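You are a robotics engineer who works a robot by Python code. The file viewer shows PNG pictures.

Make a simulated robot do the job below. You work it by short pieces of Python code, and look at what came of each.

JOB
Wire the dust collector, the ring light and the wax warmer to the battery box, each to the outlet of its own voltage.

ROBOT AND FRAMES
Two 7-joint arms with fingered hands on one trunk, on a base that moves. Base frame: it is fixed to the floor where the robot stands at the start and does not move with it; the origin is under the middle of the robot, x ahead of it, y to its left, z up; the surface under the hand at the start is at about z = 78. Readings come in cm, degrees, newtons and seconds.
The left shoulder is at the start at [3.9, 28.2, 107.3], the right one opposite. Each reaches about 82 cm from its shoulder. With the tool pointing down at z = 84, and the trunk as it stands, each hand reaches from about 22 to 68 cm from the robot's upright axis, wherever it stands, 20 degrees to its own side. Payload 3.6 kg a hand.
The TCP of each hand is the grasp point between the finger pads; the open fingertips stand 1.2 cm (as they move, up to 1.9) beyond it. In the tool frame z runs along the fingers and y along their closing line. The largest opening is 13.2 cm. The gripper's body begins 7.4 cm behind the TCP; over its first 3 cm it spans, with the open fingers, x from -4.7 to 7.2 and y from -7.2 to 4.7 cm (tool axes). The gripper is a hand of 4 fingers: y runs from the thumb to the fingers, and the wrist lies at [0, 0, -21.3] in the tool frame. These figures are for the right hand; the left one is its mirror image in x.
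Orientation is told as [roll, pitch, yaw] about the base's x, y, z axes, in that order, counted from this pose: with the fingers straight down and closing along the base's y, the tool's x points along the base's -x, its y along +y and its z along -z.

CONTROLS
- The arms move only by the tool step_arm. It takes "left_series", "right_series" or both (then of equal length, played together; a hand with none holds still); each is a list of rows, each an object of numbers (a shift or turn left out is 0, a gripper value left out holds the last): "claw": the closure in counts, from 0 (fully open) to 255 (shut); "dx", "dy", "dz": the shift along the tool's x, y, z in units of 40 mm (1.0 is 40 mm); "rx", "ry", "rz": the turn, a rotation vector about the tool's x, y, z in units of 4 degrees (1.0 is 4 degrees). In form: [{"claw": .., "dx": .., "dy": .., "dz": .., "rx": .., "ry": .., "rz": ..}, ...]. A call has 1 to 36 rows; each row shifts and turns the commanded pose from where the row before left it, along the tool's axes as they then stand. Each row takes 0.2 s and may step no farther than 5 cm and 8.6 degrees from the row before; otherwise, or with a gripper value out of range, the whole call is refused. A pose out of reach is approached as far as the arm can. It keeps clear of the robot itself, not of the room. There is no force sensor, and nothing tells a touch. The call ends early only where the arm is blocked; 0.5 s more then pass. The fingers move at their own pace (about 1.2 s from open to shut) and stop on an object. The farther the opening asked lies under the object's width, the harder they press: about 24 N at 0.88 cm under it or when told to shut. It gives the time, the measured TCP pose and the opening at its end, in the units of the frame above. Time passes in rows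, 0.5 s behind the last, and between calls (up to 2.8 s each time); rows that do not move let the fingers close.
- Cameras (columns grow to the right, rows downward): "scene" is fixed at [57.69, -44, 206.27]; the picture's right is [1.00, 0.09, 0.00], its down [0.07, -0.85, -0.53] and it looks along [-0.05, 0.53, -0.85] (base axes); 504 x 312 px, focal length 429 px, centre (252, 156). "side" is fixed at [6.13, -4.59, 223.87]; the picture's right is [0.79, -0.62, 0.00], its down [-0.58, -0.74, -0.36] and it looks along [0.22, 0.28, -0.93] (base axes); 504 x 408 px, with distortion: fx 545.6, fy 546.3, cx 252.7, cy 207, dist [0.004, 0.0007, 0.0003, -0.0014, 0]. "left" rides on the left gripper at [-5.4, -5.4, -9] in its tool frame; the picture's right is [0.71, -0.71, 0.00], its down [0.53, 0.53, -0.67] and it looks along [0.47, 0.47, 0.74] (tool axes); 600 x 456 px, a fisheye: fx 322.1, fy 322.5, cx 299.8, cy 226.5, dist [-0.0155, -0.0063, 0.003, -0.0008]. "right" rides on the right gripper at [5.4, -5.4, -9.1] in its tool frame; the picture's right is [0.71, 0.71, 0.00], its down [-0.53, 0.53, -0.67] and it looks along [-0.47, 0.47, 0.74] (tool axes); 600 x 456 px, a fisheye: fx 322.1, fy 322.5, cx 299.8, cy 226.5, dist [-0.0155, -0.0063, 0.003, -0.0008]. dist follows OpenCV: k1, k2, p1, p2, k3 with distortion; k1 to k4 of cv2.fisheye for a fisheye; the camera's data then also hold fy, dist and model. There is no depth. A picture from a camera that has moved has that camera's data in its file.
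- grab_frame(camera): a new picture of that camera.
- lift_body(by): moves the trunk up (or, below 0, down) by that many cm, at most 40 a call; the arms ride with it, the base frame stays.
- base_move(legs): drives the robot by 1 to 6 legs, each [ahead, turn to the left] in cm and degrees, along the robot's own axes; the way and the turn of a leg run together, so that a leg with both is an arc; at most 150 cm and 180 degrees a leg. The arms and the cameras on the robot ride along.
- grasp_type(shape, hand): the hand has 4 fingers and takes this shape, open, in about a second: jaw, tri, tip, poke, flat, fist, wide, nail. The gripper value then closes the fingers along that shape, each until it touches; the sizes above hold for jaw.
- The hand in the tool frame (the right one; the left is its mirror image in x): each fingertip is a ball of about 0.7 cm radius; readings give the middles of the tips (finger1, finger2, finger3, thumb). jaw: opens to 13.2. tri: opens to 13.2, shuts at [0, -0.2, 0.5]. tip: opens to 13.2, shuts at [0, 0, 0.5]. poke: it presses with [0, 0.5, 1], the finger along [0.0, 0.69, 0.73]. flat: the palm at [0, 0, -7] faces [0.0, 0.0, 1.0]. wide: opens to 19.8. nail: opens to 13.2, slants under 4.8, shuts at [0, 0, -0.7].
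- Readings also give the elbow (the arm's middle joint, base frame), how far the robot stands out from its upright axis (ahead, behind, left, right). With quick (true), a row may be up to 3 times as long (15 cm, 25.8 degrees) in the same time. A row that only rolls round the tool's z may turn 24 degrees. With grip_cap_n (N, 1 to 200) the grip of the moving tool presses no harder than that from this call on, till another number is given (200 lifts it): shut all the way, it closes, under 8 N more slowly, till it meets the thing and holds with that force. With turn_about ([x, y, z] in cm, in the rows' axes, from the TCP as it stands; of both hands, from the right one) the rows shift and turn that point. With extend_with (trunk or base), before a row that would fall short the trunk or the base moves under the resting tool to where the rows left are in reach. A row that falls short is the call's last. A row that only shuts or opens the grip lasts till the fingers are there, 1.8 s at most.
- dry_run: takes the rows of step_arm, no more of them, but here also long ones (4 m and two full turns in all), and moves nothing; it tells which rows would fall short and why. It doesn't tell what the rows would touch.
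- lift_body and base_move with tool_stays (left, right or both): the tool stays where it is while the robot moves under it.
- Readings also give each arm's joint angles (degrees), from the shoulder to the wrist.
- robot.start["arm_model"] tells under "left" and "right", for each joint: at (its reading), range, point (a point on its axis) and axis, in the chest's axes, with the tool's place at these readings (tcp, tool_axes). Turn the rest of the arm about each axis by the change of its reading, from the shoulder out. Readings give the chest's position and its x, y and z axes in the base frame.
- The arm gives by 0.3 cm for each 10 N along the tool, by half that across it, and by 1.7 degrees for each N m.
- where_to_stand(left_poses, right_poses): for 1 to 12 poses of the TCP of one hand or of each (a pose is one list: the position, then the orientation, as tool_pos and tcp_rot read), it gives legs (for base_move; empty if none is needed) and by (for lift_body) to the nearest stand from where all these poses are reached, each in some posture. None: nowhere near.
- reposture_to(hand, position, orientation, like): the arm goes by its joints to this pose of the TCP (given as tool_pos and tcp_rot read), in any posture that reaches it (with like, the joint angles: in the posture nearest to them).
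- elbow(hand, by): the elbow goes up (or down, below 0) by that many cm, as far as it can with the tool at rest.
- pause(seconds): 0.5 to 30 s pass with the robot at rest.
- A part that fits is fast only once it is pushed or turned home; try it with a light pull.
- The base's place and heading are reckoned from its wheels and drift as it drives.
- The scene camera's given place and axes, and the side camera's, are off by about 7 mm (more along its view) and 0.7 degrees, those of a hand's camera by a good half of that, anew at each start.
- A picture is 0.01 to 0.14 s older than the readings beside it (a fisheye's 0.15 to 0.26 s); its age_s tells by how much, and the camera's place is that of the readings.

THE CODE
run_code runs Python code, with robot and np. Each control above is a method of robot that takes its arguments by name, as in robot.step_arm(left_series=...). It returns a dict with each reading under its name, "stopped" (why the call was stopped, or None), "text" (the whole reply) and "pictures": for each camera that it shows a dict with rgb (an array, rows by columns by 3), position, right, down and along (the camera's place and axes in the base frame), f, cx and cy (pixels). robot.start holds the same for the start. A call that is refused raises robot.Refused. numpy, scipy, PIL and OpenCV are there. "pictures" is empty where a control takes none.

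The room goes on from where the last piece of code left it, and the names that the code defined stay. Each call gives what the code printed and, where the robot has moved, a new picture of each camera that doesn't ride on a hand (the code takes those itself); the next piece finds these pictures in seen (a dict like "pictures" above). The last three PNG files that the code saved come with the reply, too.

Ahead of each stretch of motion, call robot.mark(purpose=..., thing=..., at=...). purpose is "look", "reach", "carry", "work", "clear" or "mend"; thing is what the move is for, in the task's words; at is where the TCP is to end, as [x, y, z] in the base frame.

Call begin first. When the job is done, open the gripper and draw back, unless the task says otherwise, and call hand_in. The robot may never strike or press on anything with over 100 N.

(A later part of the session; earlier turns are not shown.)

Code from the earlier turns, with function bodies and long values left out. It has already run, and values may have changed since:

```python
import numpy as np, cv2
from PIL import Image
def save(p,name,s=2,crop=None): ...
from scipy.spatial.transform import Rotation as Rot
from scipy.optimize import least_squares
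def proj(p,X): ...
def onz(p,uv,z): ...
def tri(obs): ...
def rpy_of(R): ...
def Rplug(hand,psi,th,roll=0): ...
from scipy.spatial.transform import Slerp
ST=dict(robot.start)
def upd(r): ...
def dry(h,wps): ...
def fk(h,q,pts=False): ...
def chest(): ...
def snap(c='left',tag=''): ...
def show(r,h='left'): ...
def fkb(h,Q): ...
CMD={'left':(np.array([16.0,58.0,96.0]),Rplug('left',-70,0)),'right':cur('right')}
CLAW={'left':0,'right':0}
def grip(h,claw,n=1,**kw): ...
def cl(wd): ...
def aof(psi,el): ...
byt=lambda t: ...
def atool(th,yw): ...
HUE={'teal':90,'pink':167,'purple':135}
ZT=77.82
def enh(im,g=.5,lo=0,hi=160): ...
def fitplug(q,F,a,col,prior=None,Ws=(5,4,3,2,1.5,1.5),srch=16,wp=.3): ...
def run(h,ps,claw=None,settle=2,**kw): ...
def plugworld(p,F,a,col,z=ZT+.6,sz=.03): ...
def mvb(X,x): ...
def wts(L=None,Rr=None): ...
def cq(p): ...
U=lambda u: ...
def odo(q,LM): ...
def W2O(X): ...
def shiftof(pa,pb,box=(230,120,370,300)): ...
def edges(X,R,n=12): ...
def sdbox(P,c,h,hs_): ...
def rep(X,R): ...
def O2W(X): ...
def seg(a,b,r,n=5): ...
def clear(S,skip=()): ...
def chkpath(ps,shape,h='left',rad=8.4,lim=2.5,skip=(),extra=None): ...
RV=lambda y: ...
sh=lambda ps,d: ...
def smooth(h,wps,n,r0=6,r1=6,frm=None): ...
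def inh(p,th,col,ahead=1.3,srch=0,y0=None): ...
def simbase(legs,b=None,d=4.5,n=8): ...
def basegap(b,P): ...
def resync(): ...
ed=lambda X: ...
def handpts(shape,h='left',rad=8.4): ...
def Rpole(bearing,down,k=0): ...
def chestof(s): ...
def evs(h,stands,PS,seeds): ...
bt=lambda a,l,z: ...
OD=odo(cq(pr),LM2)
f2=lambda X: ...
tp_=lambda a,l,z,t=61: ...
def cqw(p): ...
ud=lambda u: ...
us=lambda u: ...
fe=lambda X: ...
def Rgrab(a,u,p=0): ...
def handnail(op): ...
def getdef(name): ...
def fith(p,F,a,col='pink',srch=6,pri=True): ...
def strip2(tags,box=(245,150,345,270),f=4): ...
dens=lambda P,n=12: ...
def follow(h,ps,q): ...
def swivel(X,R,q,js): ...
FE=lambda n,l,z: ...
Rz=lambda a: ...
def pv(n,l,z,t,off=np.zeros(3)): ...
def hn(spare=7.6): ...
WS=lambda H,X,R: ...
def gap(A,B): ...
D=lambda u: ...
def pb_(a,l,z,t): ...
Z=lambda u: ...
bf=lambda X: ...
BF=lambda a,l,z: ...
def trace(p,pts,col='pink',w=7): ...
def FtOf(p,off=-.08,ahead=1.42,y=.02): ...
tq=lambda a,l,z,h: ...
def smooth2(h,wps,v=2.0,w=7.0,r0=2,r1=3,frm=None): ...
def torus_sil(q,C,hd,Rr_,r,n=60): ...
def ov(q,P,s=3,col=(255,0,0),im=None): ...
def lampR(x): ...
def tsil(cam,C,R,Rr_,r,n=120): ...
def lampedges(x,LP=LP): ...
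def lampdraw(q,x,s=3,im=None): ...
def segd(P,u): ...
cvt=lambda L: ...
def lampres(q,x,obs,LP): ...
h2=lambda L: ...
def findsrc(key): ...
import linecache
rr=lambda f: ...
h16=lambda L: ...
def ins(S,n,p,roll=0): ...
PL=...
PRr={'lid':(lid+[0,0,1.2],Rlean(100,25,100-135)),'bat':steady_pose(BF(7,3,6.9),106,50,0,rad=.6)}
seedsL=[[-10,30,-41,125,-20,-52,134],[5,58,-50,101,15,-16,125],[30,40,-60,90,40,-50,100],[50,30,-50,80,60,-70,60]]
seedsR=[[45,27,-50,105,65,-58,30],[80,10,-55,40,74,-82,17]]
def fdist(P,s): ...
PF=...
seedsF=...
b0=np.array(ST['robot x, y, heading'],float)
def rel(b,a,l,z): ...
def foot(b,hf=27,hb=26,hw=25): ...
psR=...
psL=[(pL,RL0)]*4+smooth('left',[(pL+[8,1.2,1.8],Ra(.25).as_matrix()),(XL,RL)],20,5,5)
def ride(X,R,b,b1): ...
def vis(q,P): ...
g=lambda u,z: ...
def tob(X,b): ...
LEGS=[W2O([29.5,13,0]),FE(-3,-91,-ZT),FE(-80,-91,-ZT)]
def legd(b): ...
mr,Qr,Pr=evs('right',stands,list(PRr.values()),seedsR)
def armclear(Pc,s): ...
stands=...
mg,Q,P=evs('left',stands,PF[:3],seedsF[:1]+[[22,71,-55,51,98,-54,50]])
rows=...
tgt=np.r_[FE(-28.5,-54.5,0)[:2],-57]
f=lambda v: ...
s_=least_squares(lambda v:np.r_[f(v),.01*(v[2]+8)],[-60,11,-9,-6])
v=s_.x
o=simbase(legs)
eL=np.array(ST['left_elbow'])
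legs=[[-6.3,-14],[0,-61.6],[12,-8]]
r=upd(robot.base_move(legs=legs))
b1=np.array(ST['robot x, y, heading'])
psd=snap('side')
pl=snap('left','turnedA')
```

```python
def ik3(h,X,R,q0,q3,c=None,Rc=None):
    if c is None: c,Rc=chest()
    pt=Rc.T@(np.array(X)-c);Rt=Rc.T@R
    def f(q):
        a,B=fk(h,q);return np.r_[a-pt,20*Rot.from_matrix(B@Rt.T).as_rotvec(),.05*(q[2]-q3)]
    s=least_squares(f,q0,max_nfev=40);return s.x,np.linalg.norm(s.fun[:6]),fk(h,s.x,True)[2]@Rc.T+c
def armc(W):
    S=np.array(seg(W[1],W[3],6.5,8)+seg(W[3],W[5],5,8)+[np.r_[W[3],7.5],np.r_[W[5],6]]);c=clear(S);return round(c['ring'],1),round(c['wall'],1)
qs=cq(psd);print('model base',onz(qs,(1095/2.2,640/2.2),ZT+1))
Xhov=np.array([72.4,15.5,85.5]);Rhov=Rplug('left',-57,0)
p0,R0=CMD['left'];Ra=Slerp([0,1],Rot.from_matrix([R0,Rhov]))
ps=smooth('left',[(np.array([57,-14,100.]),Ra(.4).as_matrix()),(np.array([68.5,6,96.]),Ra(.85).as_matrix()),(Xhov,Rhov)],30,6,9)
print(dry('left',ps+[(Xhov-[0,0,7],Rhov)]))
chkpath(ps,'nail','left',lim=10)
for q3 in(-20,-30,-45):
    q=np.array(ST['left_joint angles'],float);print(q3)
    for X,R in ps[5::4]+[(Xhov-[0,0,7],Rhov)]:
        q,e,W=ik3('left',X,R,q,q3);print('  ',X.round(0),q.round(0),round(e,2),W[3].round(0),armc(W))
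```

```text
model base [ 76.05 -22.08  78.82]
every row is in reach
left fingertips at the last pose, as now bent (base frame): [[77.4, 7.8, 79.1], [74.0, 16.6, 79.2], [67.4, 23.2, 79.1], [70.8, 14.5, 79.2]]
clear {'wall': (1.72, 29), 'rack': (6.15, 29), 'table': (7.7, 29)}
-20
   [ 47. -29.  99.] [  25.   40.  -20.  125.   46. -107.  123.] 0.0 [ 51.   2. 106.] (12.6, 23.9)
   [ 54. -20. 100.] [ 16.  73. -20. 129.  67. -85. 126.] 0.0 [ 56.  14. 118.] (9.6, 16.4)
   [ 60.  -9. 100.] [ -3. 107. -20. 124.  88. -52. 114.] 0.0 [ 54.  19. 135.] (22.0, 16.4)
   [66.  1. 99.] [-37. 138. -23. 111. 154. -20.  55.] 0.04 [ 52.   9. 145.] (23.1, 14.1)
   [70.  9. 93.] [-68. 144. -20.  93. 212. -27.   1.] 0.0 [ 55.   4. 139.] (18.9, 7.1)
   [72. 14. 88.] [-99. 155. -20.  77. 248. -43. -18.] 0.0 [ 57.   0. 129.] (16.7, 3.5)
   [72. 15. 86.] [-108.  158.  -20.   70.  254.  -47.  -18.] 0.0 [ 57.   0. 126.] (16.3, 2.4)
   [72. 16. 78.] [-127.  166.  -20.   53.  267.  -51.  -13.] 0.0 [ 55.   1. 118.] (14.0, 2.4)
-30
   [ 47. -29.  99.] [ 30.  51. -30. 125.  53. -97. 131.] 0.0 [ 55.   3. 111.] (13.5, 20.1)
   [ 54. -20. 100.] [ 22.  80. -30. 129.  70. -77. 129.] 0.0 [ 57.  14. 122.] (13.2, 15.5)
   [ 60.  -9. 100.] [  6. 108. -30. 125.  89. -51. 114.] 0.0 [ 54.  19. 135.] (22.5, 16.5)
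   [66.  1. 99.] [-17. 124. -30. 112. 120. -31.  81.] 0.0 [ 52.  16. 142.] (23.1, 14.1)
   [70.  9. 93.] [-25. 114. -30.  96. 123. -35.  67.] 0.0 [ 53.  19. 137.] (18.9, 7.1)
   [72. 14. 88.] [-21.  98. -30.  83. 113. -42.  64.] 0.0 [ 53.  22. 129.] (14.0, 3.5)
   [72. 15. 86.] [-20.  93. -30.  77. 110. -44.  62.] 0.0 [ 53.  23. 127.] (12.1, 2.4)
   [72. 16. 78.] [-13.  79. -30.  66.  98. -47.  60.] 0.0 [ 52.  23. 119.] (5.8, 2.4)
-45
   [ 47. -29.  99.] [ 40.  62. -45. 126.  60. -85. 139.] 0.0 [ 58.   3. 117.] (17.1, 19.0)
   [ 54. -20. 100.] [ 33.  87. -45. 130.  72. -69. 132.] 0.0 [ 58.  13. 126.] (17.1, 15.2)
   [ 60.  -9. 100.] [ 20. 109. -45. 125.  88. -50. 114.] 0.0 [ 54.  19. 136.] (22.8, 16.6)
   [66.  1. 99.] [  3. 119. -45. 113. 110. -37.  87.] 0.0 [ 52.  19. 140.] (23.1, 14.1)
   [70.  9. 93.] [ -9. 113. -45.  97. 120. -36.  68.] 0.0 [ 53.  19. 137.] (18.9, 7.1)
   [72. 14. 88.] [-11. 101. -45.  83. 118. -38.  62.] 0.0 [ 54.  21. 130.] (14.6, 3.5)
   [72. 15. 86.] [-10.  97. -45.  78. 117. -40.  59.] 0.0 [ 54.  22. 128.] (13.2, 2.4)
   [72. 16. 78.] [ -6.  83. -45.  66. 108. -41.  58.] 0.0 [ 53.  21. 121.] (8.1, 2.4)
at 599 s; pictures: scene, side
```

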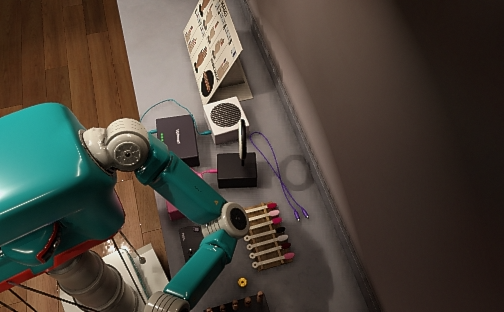

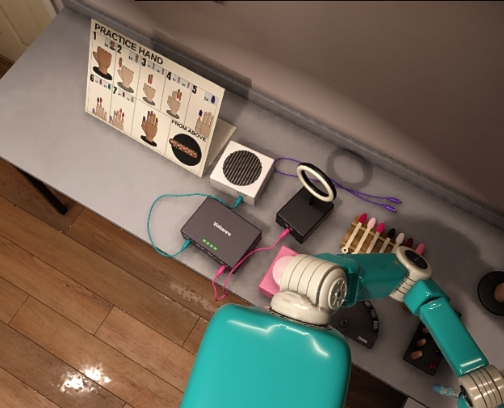

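```python
c,Rc=chest();q0=np.array(ST['left_joint angles'],float)
for Xh_,q3 in((np.array([71,14,90.]),-50),(np.array([71.8,15,87.]),-55)):
    q1,e,W=ik3('left',Xh_,Rhov,np.array([-10,100,-45,85,118,-38,62.]),q3);print(q1.round(0),e)
    for f_ in np.linspace(0,1,9):
        q=q0+(q1-q0)*f_;p_,R_,W=fk('left',q,True);X=c+Rc@p_;R=Rc@R_;W=W@Rc.T+c;H=handpts('nail');Wd=X+H[:,:3]@R.T;cc=clear(np.c_[Wd,H[:,3]])
        print('  ',X.round(1),rpy_of(R).round(0),W[3].round(0),armc(W),'wall %.1f table %.1f model %.1f'%(cc['wall'],cc['table'],(np.linalg.norm(Wd[:,:2]-[77,-23],axis=1)-H[:,3]).min()-6))
H=handpts('nail');Wd=Xhov+H[:,:3]@Rhov.T;u=(O2W(Wd)[:,:2]-[57.4,49.9])@aof(21.3,0)[:2]+H[:,3];print(H[np.argsort(-u)[:4]],np.sort(u)[-4:])
```

```text
[ -8. 107. -50.  88. 123. -36.  61.] 2.9302224021132204e-14
   [ 43.1 -36.2  99.1] [ -0. -20. -73.] [ 50.  -5. 106.] (19.2, 27.7) wall 46.7 table 18.0 model 24.0
   [ 45.5 -31.4  93.3] [ -3. -12. -78.] [ 52.   0. 107.] (14.2, 23.7) wall 42.2 table 13.5 model 20.1
   [ 47.8 -25.5  88.6] [ -8.  -5. -81.] [ 54.   6. 109.] (10.0, 20.3) wall 36.5 table 10.0 model 15.7
   [ 50.1 -19.   85.3] [-13.  -0. -80.] [ 55.  10. 112.] (7.3, 19.4) wall 30.5 table 7.0 model 11.7
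   [ 52.7 -12.4  83.4] [-17.   3. -78.] [ 55.  14. 115.] (6.8, 17.4) wall 24.3 table 4.8 model 10.1
   [56.  -5.7 82.8] [-18.   4. -73.] [ 55.  18. 119.] (8.4, 16.1) wall 18.3 table 4.2 model 11.8
   [60.2  0.9 83.6] [-15.   4. -67.] [ 55.  20. 124.] (11.7, 13.5) wall 14.5 table 5.1 model 13.2
   [65.2  7.5 85.8] [ -9.   3. -61.] [ 54.  21. 129.] (14.0, 8.4) wall 9.4 table 7.6 model 16.6
   [71. 14. 90.] [  0.   0. -57.] [ 54.  20. 134.] (16.2, 4.2) wall 4.0 table 12.2 model 22.3
[ -3. 102. -55.  82. 121. -37.  59.] 4.4049254853228365e-14
   [ 43.1 -36.2  99.1] [ -0. -20. -73.] [ 50.  -5. 106.] (19.2, 27.7) wall 46.7 table 18.0 model 24.0
   [ 45.2 -31.8  93.1] [ -3. -12. -79.] [ 52.  -0. 107.] (14.6, 24.0) wall 42.7 table 13.4 model 20.5
   [ 47.3 -26.3  88.1] [ -8.  -5. -82.] [ 53.   5. 108.] (10.8, 20.8) wall 37.2 table 9.6 model 16.0
   [ 49.6 -20.1  84.5] [-13.   0. -82.] [ 54.   9. 111.] (8.0, 19.0) wall 31.3 table 6.2 model 11.8
   [ 52.4 -13.5  82.1] [-17.   3. -79.] [ 55.  13. 114.] (6.9, 17.9) wall 25.0 table 3.5 model 9.6
   [55.9 -6.8 81. ] [-18.   4. -74.] [ 55.  16. 117.] (7.6, 16.5) wall 18.7 table 2.3 model 10.8
   [60.3  0.2 81.2] [-16.   4. -68.] [ 55.  19. 122.] (10.0, 11.6) wall 12.6 table 2.7 model 12.6
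   [65.7  7.5 83. ] [-10.   3. -62.] [ 55.  20. 126.] (12.6, 7.9) wall 8.9 table 4.8 model 16.4
   [71.8 15.  87. ] [  0.   0. -57.] [ 54.  21. 130.] (14.4, 3.1) wall 2.9 table 9.2 model 23.3
[[ 0.    5.5  -3.5   0.85]
 [ 0.    5.5  -3.5   0.75]
 [ 0.    5.   -4.45  0.85]
 [ 0.    4.85 -2.38  0.75]] [7.54 7.78 8.17 8.27]
at 599 s; pictures: none, as the robot has not moved
```

```python
def minnorm(h,ps,q,c=None,Rc=None):
    if c is None: c,Rc=chest()
    q=np.array(q,float);out=[]
    for X,R in ps:
        for it in range(6):
            p,Rr_,P,AX=fkb(h,q[None]);e=np.r_[Rc.T@(np.array(X)-c)-p[0],20*Rot.from_matrix(Rc.T@R@Rr_[0].T).as_rotvec()]
            J=np.concatenate([np.cross(AX[0],p[0]-P[0]),20*AX[0]],1).T;q=q+np.degrees(J.T@np.linalg.solve(J@J.T+.5*np.eye(6),e))
        out.append((q.copy(),fk(h,q,True)[2]@Rc.T+c))
    return out
c0,Rc0=chestof(tuple(b0)+(126.6,))
print('pred',minnorm('left',psL,[-19.3,41.6,-35.6,142.6,-16.1,-54.8,134.0],c0,Rc0)[-1][0].round(0),'real [34 32 -30 117 40 -104 126]')
print('pred',minnorm('right',psR,[79.6,10.8,-55.0,40.6,73.9,-82.2,17.0],c0,Rc0)[-1][0].round(0),'real [44 65 -33 131 77 -84 67]')
for q in (q0,ik3('left',*CMD['left'],q0,-50)[0]):
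    print(q.round(0))
    o=minnorm('left',ps+[(Xhov-[0,0,7],Rhov)],q)
    for (qq,W),(X,R) in list(zip(o,ps+[(Xhov-[0,0,7],Rhov)]))[2::4]: print('  ',X.round(0),qq.round(0),W[3].round(0),armc(W))
```

```text
pred [  33.   30.  -28.  117.   38. -106.  123.] real [34 32 -30 117 40 -104 126]
pred [ 45.  64. -33. 131.  76. -84.  68.] real [44 65 -33 131 77 -84 67]
[  34.   32.  -30.  117.   40. -105.  126.]
   [ 44. -35.  99.] [  32.   34.  -28.  119.   41. -105.  126.] [ 50.  -3. 106.] (17.5, 26.6)
   [ 49. -27.  99.] [  22.   45.  -18.  126.   50. -106.  123.] [ 52.   4. 107.] (10.4, 22.0)
   [ 55. -17. 100.] [   6.   56.    0.  128.   61. -102.  114.] [ 52.  14. 110.] (2.7, 18.3)
   [ 61.  -7. 100.] [-12.  62.  19. 121.  69. -99.  99.] [ 50.  22. 113.] (0.1, 19.4)
   [67.  3. 98.] [-23.  63.  29. 108.  69. -97.  83.] [ 47.  26. 114.] (1.0, 12.1)
   [71. 11. 92.] [-26.  60.  28.  92.  66. -89.  69.] [ 46.  27. 114.] (0.8, 5.9)
   [72. 15. 87.] [-24.  58.  24.  80.  63. -84.  61.] [ 46.  26. 112.] (-0.2, 3.0)
   [72. 16. 78.] [-17.  53.  17.  66.  59. -74.  54.] [ 46.  23. 109.] (-2.1, 2.4)
[ 47.  47. -50. 118.  52. -89. 142.]
   [ 44. -35.  99.] [ 46.  51. -49. 120.  54. -89. 141.] [ 56.  -3. 115.] (20.5, 22.7)
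   [ 49. -27.  99.] [ 36.  66. -42. 127.  62. -84. 137.] [ 58.   6. 118.] (15.5, 17.9)
   [ 55. -17. 100.] [ 20.  89. -32. 129.  74. -69. 127.] [ 57.  16. 126.] (15.4, 15.1)
   [ 61.  -7. 100.] [  2. 114. -31. 122.  95. -44. 107.] [ 53.  19. 138.] (24.3, 17.4)
   [67.  3. 98.] [ -1. 119. -45. 109. 115. -36.  80.] [ 52.  18. 140.] (22.0, 12.1)
   [71. 11. 92.] [ -3. 110. -52.  93. 120. -36.  66.] [ 54.  20. 135.] (17.7, 5.9)
   [72. 15. 87.] [ -4. 100. -53.  81. 120. -37.  59.] [ 54.  21. 130.] (14.3, 3.0)
   [72. 16. 78.] [ -1.  85. -54.  66. 114. -38.  56.] [ 54.  21. 122.] (9.1, 2.4)
at 599 s; pictures: none, as the robot has not moved
```

```python
r=upd(robot.elbow(hand='left',by=9));show(r,'left');resync()
p0,R0=CMD['left'];Ra=Slerp([0,1],Rot.from_matrix([R0,Rhov]));Xhov=np.array([72.0,15.3,85.0])
ps=smooth('left',[(np.array([57,-14,99.]),Ra(.4).as_matrix()),(np.array([68,6,95.]),Ra(.85).as_matrix()),(Xhov,Rhov)],30,6,9)
o=minnorm('left',ps+[(Xhov-[0,0,7],Rhov)],ST['left_joint angles']);mc=min(armc(W)[0] for _,W in o);print('ring clearance',mc,o[-1][0].round(0))
t=dry('left',ps);print(t[:80])
if mc>6 and t.startswith('every'):
    r=run('left',ps,claw=np.linspace(CLAW['left'],cl(2.3),len(ps)),settle=4,grip_cap_n=5)
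    pl=snap('left','U hover');save(enh(pl['rgb'],.7,0,255),'a.png',2)
```

```text
stopped: None | t 599.9 left [42.86, -36.28, 98.98] [-0.3, -19.9, -73.1] w 2.46 q [48.6, 48.2, -51.4, 118.0, 53.3, -87.8, 142.5] elbow [55.81, -4.67, 114.87] chest [2.81, -9.29, 126.59]
ring clearance 8.9 [  1.  85. -57.  66. 114. -37.  57.]
every row is in reach
left fingertips at the last pose, as now bent (base frame)
stopped: None | t 606.9 left [71.95, 15.18, 84.96] [-0.1, -0.1, -57.2] w 2.41 q [-2.4, 97.8, -55.5, 78.6, 120.0, -37.1, 57.9] elbow [54.19, 21.0, 128.53] chest [2.81, -9.31, 126.58]
["left joints allow a turn about the tool's z of: [230.0, -120.0]"]
  lag [-0.05 -0.12 -0.04] [-0.14  0.03 -0.2 ] tips [[-8.96, 0.1, -0.38], [-0.07, 1.88, -0.65], [9.25, -0.01, -0.6], [-0.03, -1.81, -0.63]]
at 607 s; pictures: scene, side, a.png
```

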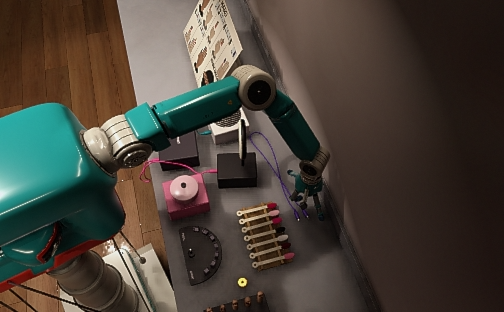

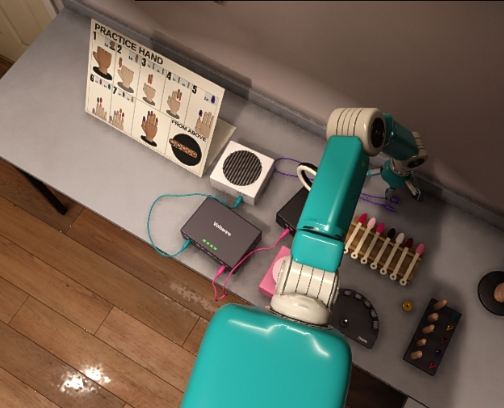

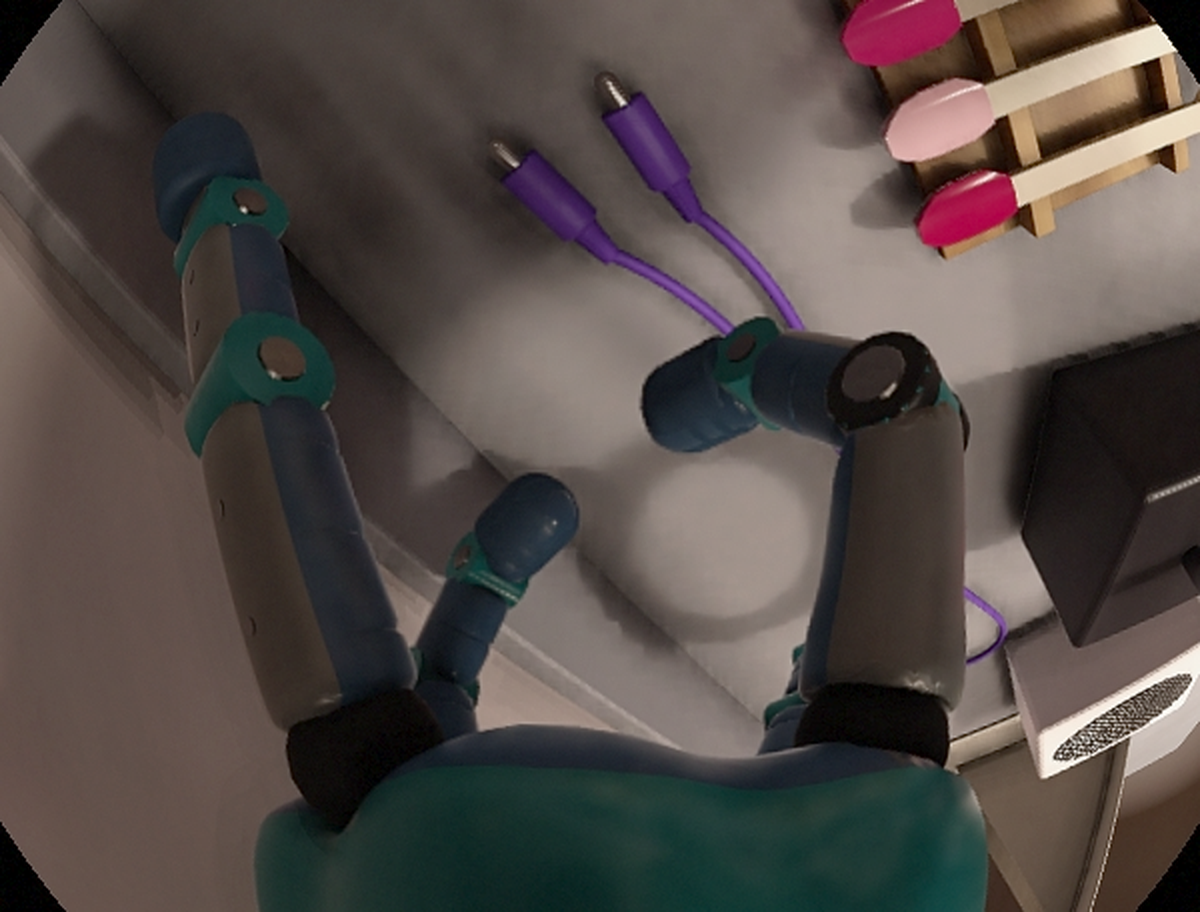

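```python
print(HUE,getdef('hueok')[1])
ks=[k for k in linecache.cache if k.startswith('code')]
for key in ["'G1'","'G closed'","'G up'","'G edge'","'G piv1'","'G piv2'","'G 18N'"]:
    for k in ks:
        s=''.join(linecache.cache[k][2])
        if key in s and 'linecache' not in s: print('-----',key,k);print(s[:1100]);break
q=cq(pl);ims=[]
FA=onz(q,(521/2,167/2),ZT+.6);FB=onz(q,(622/2,107/2),ZT+.6)
FA,aA,im=plugworld(pl,FA,aof(-56,0),'purple');ims.append(im)
FB,aB,im=plugworld(pl,FB,aof(-70,0),'purple');ims.append(im)
Image.fromarray(np.hstack([cv2.resize(i,(600,600)) for i in ims])).save('a.png')
U1,U2=onz(q,(320/2,280/2),ZT),onz(q,(740/2,700/2),ZT);d=(U1-U2)/np.linalg.norm(U1-U2);print('upstand foot',U1,U2,np.degrees(np.arctan2(d[1],d[0])),'dist',np.cross(d,FA-1.3*aA-U1)[2])
```

```text
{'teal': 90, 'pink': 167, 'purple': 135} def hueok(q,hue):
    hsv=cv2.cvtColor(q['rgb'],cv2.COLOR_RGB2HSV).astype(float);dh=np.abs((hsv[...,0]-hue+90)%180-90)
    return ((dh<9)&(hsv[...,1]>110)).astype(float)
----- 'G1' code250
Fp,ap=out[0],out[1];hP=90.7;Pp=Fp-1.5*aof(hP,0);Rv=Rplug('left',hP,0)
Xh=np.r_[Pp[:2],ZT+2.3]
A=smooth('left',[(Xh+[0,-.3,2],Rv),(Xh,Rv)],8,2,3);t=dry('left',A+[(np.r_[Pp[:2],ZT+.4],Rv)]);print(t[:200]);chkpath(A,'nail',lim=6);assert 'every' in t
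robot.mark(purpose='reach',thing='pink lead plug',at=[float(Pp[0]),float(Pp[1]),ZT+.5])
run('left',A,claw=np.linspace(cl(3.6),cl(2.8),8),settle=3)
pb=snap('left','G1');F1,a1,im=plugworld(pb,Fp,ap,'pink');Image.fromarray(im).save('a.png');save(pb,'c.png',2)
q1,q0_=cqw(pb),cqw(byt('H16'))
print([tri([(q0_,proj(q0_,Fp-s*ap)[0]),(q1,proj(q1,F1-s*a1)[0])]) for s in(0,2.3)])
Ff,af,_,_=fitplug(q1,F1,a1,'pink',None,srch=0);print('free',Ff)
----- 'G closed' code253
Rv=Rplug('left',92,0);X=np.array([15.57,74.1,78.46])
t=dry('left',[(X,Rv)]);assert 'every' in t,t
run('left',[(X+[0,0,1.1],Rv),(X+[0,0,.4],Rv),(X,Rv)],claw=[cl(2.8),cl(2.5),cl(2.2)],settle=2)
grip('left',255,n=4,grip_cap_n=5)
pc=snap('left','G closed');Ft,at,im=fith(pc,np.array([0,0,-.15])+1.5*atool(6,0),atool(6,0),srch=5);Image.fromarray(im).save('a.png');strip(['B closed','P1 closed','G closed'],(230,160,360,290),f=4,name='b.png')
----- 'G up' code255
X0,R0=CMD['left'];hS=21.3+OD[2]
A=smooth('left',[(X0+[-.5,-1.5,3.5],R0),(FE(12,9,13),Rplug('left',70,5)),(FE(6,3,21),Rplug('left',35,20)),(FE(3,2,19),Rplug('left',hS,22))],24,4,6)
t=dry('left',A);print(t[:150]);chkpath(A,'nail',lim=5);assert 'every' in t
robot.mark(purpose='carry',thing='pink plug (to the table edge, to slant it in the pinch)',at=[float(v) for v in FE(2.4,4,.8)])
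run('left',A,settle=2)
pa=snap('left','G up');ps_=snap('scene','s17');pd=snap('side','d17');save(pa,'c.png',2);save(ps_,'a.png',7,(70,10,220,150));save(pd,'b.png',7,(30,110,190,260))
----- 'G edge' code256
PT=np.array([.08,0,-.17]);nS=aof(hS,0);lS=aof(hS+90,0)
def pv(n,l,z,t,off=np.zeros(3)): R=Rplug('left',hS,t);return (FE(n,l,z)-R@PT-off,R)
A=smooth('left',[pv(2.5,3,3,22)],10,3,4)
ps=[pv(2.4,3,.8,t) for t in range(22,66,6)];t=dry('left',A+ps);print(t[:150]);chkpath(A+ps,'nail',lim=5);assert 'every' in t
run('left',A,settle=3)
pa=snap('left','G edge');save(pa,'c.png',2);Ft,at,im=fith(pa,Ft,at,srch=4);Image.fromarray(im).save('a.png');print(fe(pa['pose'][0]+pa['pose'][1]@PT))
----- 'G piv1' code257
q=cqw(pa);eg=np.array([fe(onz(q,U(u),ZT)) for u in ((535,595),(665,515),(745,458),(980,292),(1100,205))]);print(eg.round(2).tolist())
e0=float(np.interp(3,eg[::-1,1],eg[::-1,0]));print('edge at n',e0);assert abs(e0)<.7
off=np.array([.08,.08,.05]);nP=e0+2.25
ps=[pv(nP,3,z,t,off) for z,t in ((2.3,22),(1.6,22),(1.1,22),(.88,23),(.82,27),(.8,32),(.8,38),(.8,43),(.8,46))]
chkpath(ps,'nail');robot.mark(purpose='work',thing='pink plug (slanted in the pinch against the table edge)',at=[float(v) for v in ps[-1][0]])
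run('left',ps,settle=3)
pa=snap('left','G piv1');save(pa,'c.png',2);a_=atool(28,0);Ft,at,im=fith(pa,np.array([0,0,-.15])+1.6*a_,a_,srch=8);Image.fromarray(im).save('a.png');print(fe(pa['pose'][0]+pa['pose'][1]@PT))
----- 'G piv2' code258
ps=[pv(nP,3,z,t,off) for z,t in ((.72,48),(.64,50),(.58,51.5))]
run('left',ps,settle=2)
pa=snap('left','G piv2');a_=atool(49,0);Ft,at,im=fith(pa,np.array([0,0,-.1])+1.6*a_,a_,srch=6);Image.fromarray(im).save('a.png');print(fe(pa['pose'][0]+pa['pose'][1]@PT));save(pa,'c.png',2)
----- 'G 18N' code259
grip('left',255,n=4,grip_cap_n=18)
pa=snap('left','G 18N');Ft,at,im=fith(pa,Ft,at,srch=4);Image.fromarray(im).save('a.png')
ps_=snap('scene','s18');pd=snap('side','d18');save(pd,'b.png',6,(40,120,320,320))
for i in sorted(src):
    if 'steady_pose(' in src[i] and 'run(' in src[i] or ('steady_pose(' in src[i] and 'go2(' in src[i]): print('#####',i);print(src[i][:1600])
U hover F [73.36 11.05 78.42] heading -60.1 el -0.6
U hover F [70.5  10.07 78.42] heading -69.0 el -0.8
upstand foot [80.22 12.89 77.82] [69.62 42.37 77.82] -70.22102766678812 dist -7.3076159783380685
at 607 s; pictures: a.png
```

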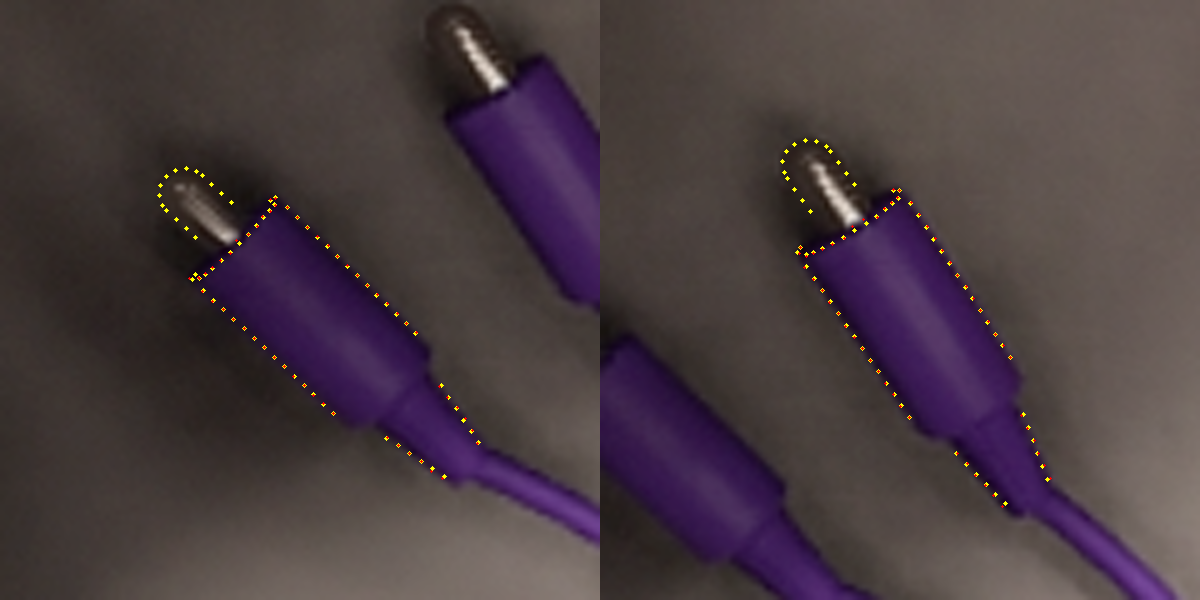

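```python
OD_old=OD.copy()
Wd=lambda X:O2W(np.array(X)-[.6,0,0])
LMn=[('A',Wd([73.2,14.4,ZT+.6]),FA),('B',Wd([70.3,13.4,ZT+.6]),FB),('lampBR',Wd([55.2,23.0,84.6]),onz(q,(1146/2,497/2),84.6)),('lampBL',Wd([53.9,32.8,84.6]),onz(q,(1080/2,645/2),84.6))]
A_=np.array([l[1][:2] for l in LMn]);Bq=np.array([l[2][:2] for l in LMn])
f=lambda x:np.r_[(Rot.from_euler('z',x[2],degrees=True).apply(np.c_[A_-[40,40],np.zeros(len(A_))])[:,:2]+[40,40]+x[:2]-Bq).ravel(),(x[2]-(-1.5))*.5]
s_=least_squares(f,np.zeros(3));print(s_.x,s_.fun.round(2));OD=s_.x.copy()
hA=-60.1;Pp=FA-1.45*aof(hA,0);Rv=Rplug('left',hA,0);nA=aof(hA+90,0)
Bc=np.vstack([np.c_[np.linspace(FB,FB-2.3*aB,6),np.full(6,.6)],np.c_[np.linspace(FB-2.6*aB,FB-3.5*aB,3),[.42,.35,.28]]])
for op in(2.3,1.9,1.6,1.0):
    H=handnail(op);W=np.r_[Pp[:2],78.46]+H[:,:3]@Rv.T;print(op,round((np.linalg.norm(W[:,None]-Bc[None,:,:3],axis=2)-H[:,3:]-Bc[None,:,3]).min(),2),{k:round(v,1) for k,v in clear(np.c_[W,H[:,3]]).items() if v<4})
Xh=np.r_[Pp[:2],ZT+2.5]
A=smooth('left',[(Xh+[-.1,.4,1.8],Rv),(Xh,Rv)],8,2,3)
o=minnorm('left',A+[(Xh-[0,0,2],Rv)],ST['left_joint angles']);print('arm',armc(o[-1][1]))
robot.mark(purpose='reach',thing='purple lead, plug for the wax warmer',at=[float(Pp[0]),float(Pp[1]),78.46])
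run('left',A,claw=np.linspace(cl(2.3),cl(2.0),8),settle=3)
pb=snap('left','U1');F1,a1,im=plugworld(pb,FA,aA,'purple');Image.fromarray(im).save('a.png');save(enh(pb['rgb'],.7,0,255),'c.png',2)
q1,q0_=cq(pb),cq(pl)
print([tri([(q0_,proj(q0_,FA-s*aA)[0]),(q1,proj(q1,F1-s*a1)[0])]) for s in(0,2.3)])
```

```text
[ 1.05 -1.59 -1.95] [ 0.16  0.1   0.08  0.22 -0.32 -0.39  0.07  0.07 -0.23]
2.3 -0.27 {'rack': 1.5, 'wall': 1.0, 'table': 0.7}
1.9 -0.28 {'rack': 1.6, 'wall': 1.1, 'table': 0.7}
1.6 -0.27 {'rack': 1.7, 'wall': 1.2, 'table': 0.7}
1.0 -0.18 {'rack': 1.9, 'wall': 1.4, 'table': 0.7}
arm (8.1, 3.1)
stopped: None | t 609.2 left [72.84, 12.38, 80.21] [-0.1, 0.1, -59.8] w 2.01 q [4.2, 87.6, -56.7, 70.7, 110.6, -40.1, 60.1] elbow [54.77, 19.56, 123.11] chest [2.82, -9.32, 126.58]
["left joints allow a turn about the tool's z of: [230.0, -120.0]"]
  lag [ 0.2   0.08 -0.11] [0.04 0.14 0.3 ] tips [[-9.42, -0.03, -0.78], [-0.02, 1.7, -0.73], [9.54, -0.08, -0.96], [-0.02, -1.76, -0.73]]
U1 F [73.44 11.16 78.42] heading -58.9 el -1.2
[(array([73.33, 10.96, 78.74]), [[-0.6, 0.1], [0.7, -0.2]]), (array([72.2 , 12.95, 78.7 ]), [[-0.3, 0.1], [0.4, -0.1]])]
at 609 s; pictures: scene, side, a.png, c.png
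```

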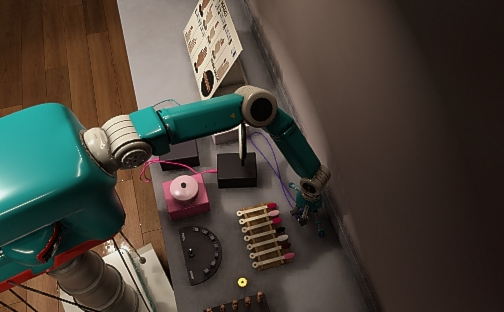

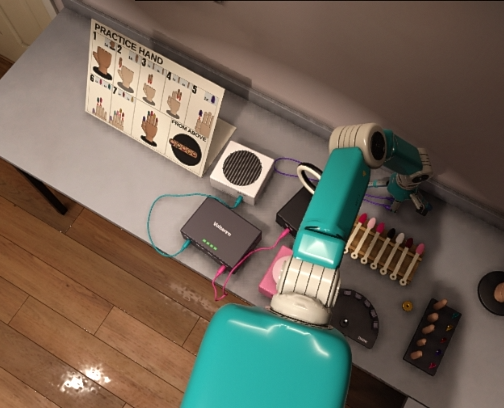

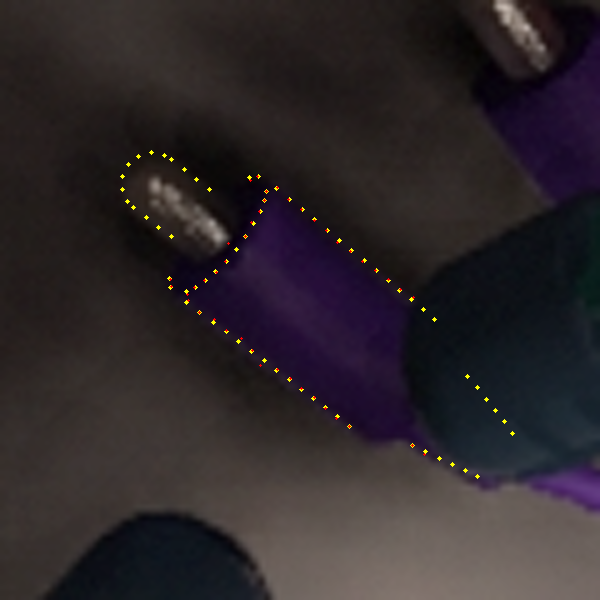

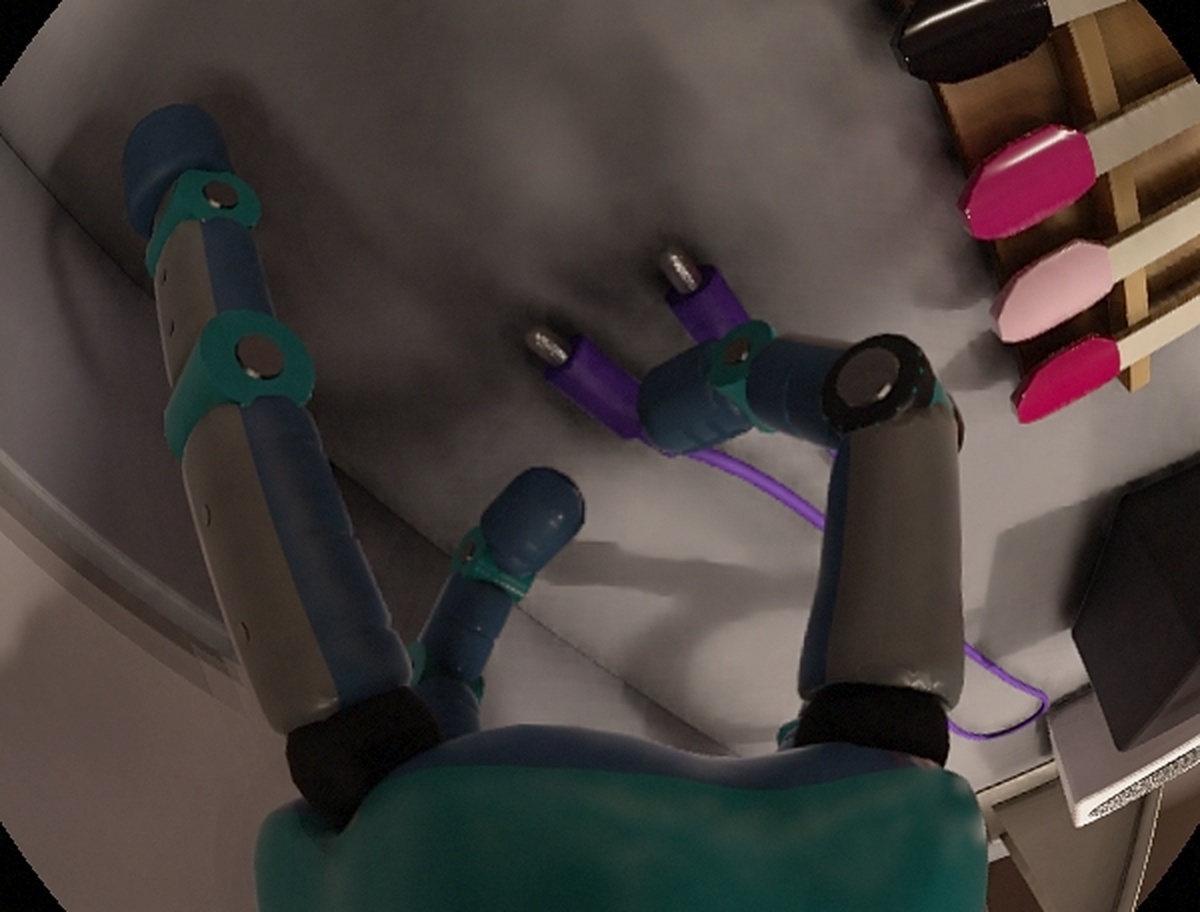

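```python
def freefit(p,F,a,col):
    q=cq(p);F_,a_,E,_=fitplug(q,np.array(F,float),np.array(a,float),col,lambda F,a:[np.degrees(a[2])/1.5],srch=4);return F_
g0,g1=byt('H16'),byt('G1')
Fg=np.array([15.55,75.6,78.42]);Fg1,ag1,_=plugworld(g1,Fg,aof(92,0),'pink');Fg0,ag0,_=plugworld(g0,Fg1,ag1,'pink')
print('old tri',[tri([(cq(g0),proj(cq(g0),Fg0-s*ag0)[0]),(cq(g1),proj(cq(g1),Fg1-s*ag1)[0])])[0] for s in(0,2.3)],g0['pose'][0],g1['pose'][0])
print('old free',freefit(g0,Fg0,ag0,'pink'),freefit(g1,Fg1,ag1,'pink'))
print('new free',freefit(pl,FA,aA,'purple'),freefit(pl,FB,aB,'purple'),freefit(pb,F1,a1,'purple'),pb['pose'][0])
pc=byt('G closed');fith(pc,np.array([0,0,-.15])+1.5*atool(6,0),atool(6,0),srch=5);print(pc['pose'][0])
for t in('G up','G edge'): fith(byt(t),np.array([0,0,-.15])+1.5*atool(0,0),atool(0,0),srch=8)
for t in('G piv1','G piv2','G 18N'): fith(byt(t),np.array([0,0,-.15])+1.5*atool(45,0),atool(45,0),srch=8)
# table features by triangulation: rack corners
print('rack corner',tri([(q0_,(945/2,258/2)),(q1,(1022/2,372/2))]))
Image.fromarray(np.hstack([enh(pl['rgb'],.6,0,255)[0:230,400:600],enh(pb['rgb'],.6,0,255)[0:230,400:600]])).resize((1400,805)).save('a.png')
```

```text
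G1 F [15.52 75.7  78.45] heading 92.5 el -6.7
H16 F [15.52 75.72 78.42] heading 90.7 el -0.9
old tri [array([15.53, 75.72, 78.49]), array([15.61, 73.47, 78.75])] [15.21 70.57 86.59] [15.58 74.37 80.22]
old free [15.43 75.61 77.86] [15.77 75.94 78.98]
new free [73.33 10.99 78.6 ] [70.5  10.02 78.67] [73.46 11.22 78.32] [72.79 12.33 80.25]
G closed F [-1.61  0.03  0.1 ] pitch 5.4 yaw 0.2 offset 0.24 ahead 1.64 y 0.02 width 0.56 score 49
[15.63 74.   78.53]
G up F [-1.79  0.1   0.08] pitch 5.3 yaw 2.8 offset 0.22 ahead 1.82 y 0.04 width 0.56 score 47
G edge F [-1.79  0.07  0.02] pitch 2.9 yaw 1.4 offset 0.23 ahead 1.81 y 0.04 width 0.56 score 45
G piv1 F [-1.15  0.02  1.1 ] pitch 39.9 yaw -0.2 offset 0.34 ahead 1.78 y 0.03 width 0.63 score 48
G piv2 F [-0.96  0.03  1.25] pitch 49.8 yaw -0.1 offset 0.27 ahead 1.81 y 0.03 width 0.60 score 48
G 18N F [-0.97  0.04  1.25] pitch 50.4 yaw -0.1 offset 0.24 ahead 1.81 y 0.04 width 0.60 score 48
rack corner (array([59.49, 18.04, 74.06]), [[0.4, -0.2], [-0.4, 0.2]])
at 609 s; pictures: a.png
```

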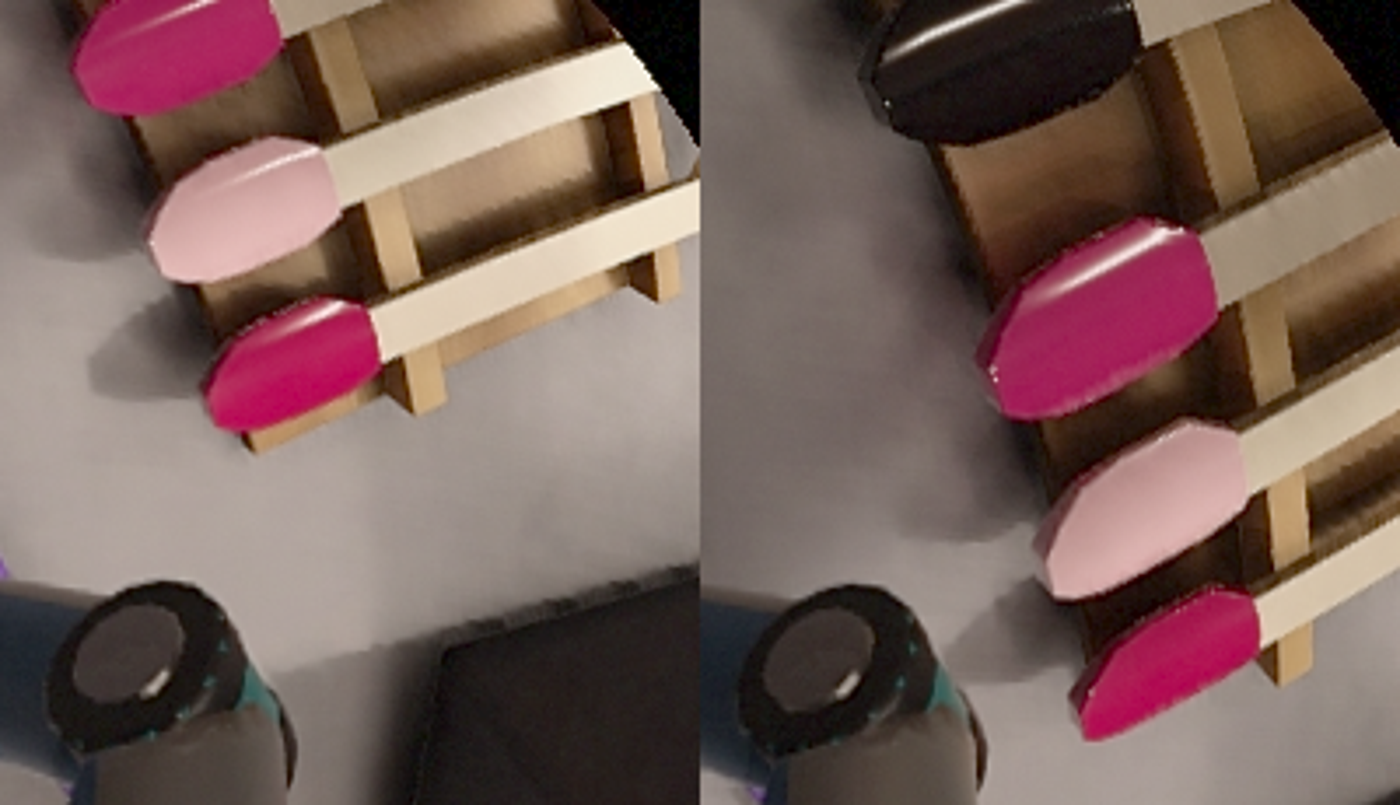

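```python
hA=-59.6;Rv=Rplug('left',hA,0)
X=np.r_[np.array([72.67,12.37])-[.10,.02]+.04*aof(hA+90,0)[:2],78.40]
run('left',[(X+[0,0,1.2],Rv),(X+[0,0,.6],Rv),(X+[0,0,.2],Rv),(X,Rv)],claw=[cl(1.9)]*4,settle=2)
grip('left',255,n=4,grip_cap_n=5)
pc=snap('left','U closed');Ft,at,im=fith(pc,np.array([0,0,-.15])+1.5*atool(0,0),atool(0,0),'purple',srch=6);Image.fromarray(im).save('a.png');save(enh(pc['rgb'],.6,0,255),'c.png',2)
```

```text
stopped: None | t 610.9 left [72.78, 12.35, 78.81] [-0.3, 0.0, -60.0] w 1.91 q [6.0, 85.3, -59.3, 67.6, 112.1, -39.3, 58.0] elbow [54.86, 18.96, 121.84] chest [2.62, -9.31, 126.56]
["left joints allow a turn about the tool's z of: [230.0, -120.0]"]
  lag [ 0.18 -0.02  0.41] [-0.15  0.26 -0.4 ] tips [[-9.25, 0.02, -0.52], [-0.02, 1.56, -0.75], [9.54, -0.08, -0.96], [-0.05, -1.61, -0.74]]
stopped: None | t 612.6 left [72.83, 12.31, 78.68] [-0.2, -0.1, -59.8] w 0.83 q [6.1, 85.2, -59.4, 67.6, 111.8, -39.2, 58.3] elbow [54.71, 19.19, 121.61] chest [2.65, -9.32, 126.56]
["left joints allow a turn about the tool's z of: [230.0, -120.0]"]
[[-8.56, 0.0, -0.07], [0.05, 1.12, -0.68], [8.33, 0.02, 0.0], [0.07, -0.87, -0.95]]
U closed F [-1.36  0.12  0.32] pitch 0.4 yaw 0.5 offset 0.61 ahead 1.36 y 0.11 width 0.59 score 37
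at 613 s; pictures: scene, side, a.png, c.png
```

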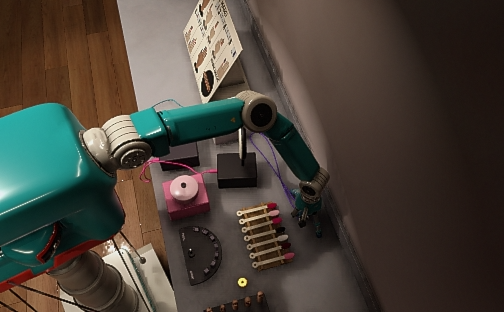

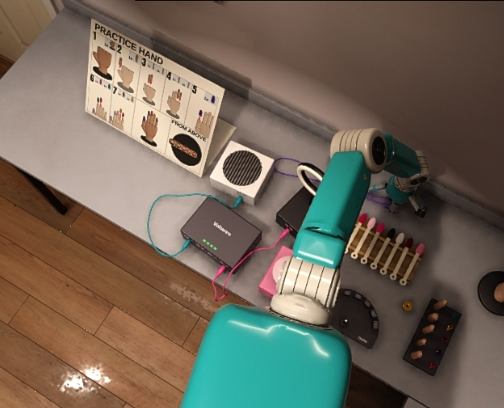

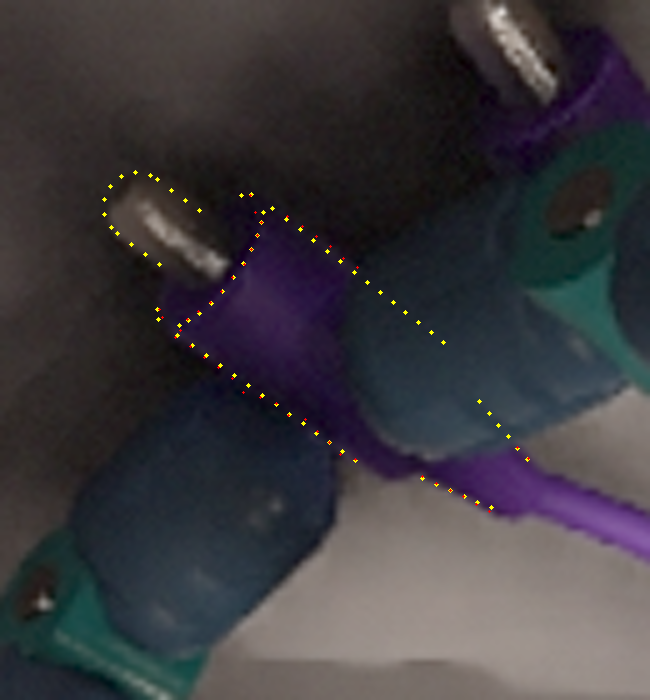

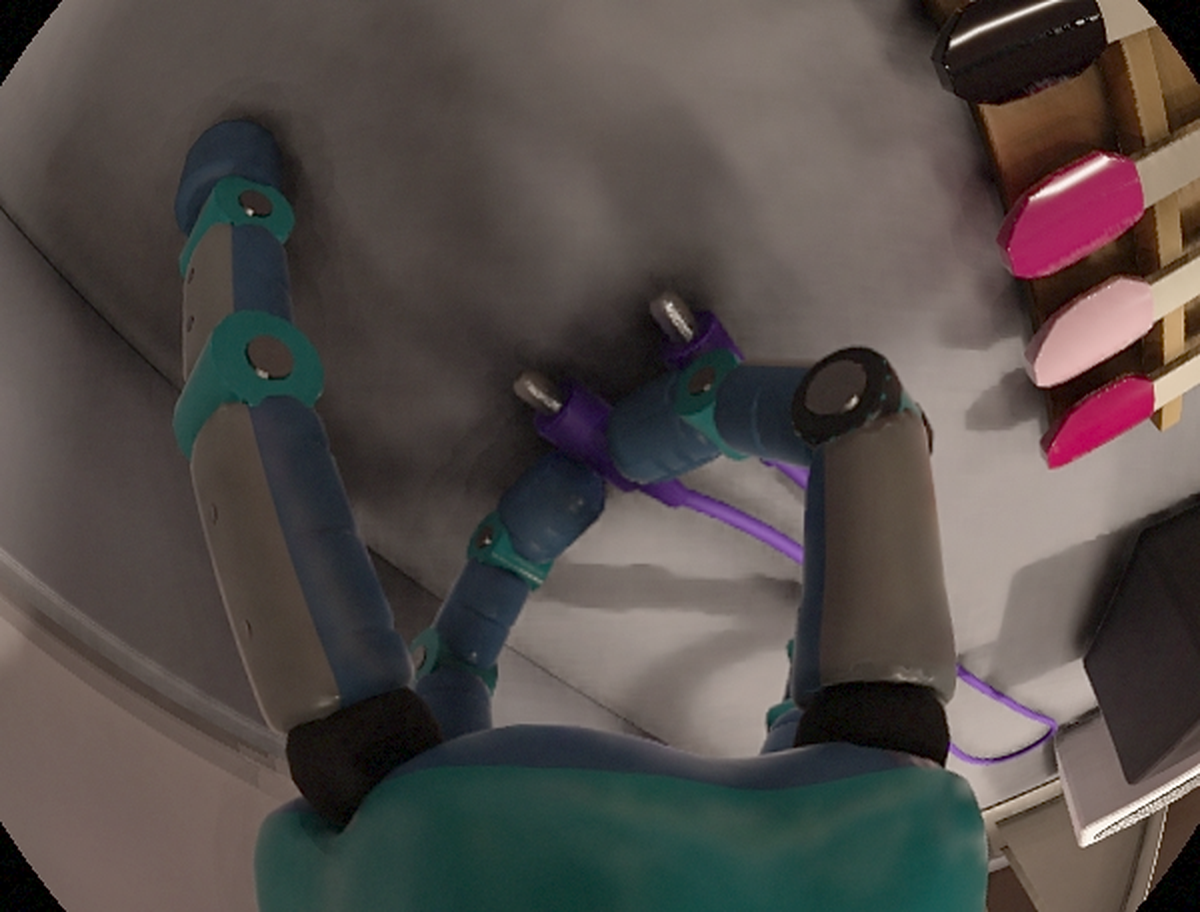

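```python
X0,R0=CMD['left'];dv=aof(-69,0)
X1=X0+2.3*dv;X1[2]=78.72
robot.mark(purpose='mend',thing='purple plug (drawn clear of its neighbour, pinched deeper)',at=[float(v) for v in X1])
ps=[(np.r_[(X0+s*dv)[:2],z],R0) for s,z in((0,78.7),(.05,78.95),(.4,79.05),(.9,79.05),(1.5,79.05),(2.0,78.95),(2.3,78.8),(2.3,78.72))]
run('left',ps,settle=2)
pc=snap('left','U slid');Ft,at,im=fith(pc,Ft,at,'purple',srch=6);Image.fromarray(im).save('a.png');save(enh(pc['rgb'],.6,0,255),'c.png',2)
```

```text
stopped: None | t 614.7 left [73.57, 10.08, 78.71] [-0.1, 0.1, -60.0] w 0.76 q [9.7, 83.7, -59.9, 66.6, 108.7, -41.5, 61.4] elbow [55.41, 18.15, 121.05] chest [2.79, -9.27, 126.44]
["left joints allow a turn about the tool's z of: [230.0, -110.0]"]
  lag [ 0.14 -0.14 -0.01] [ 0.04  0.14 -0.4 ] tips [[-7.91, 0.01, 0.15], [-0.08, 1.01, -0.71], [8.04, 0.04, 0.23], [-0.01, -0.99, -0.8]]
U slid F [-1.48  0.01  0.3 ] pitch 1.4 yaw 0.3 offset 0.56 ahead 1.49 y -0.00 width 0.60 score 29
at 615 s; pictures: scene, side, a.png, c.png
```

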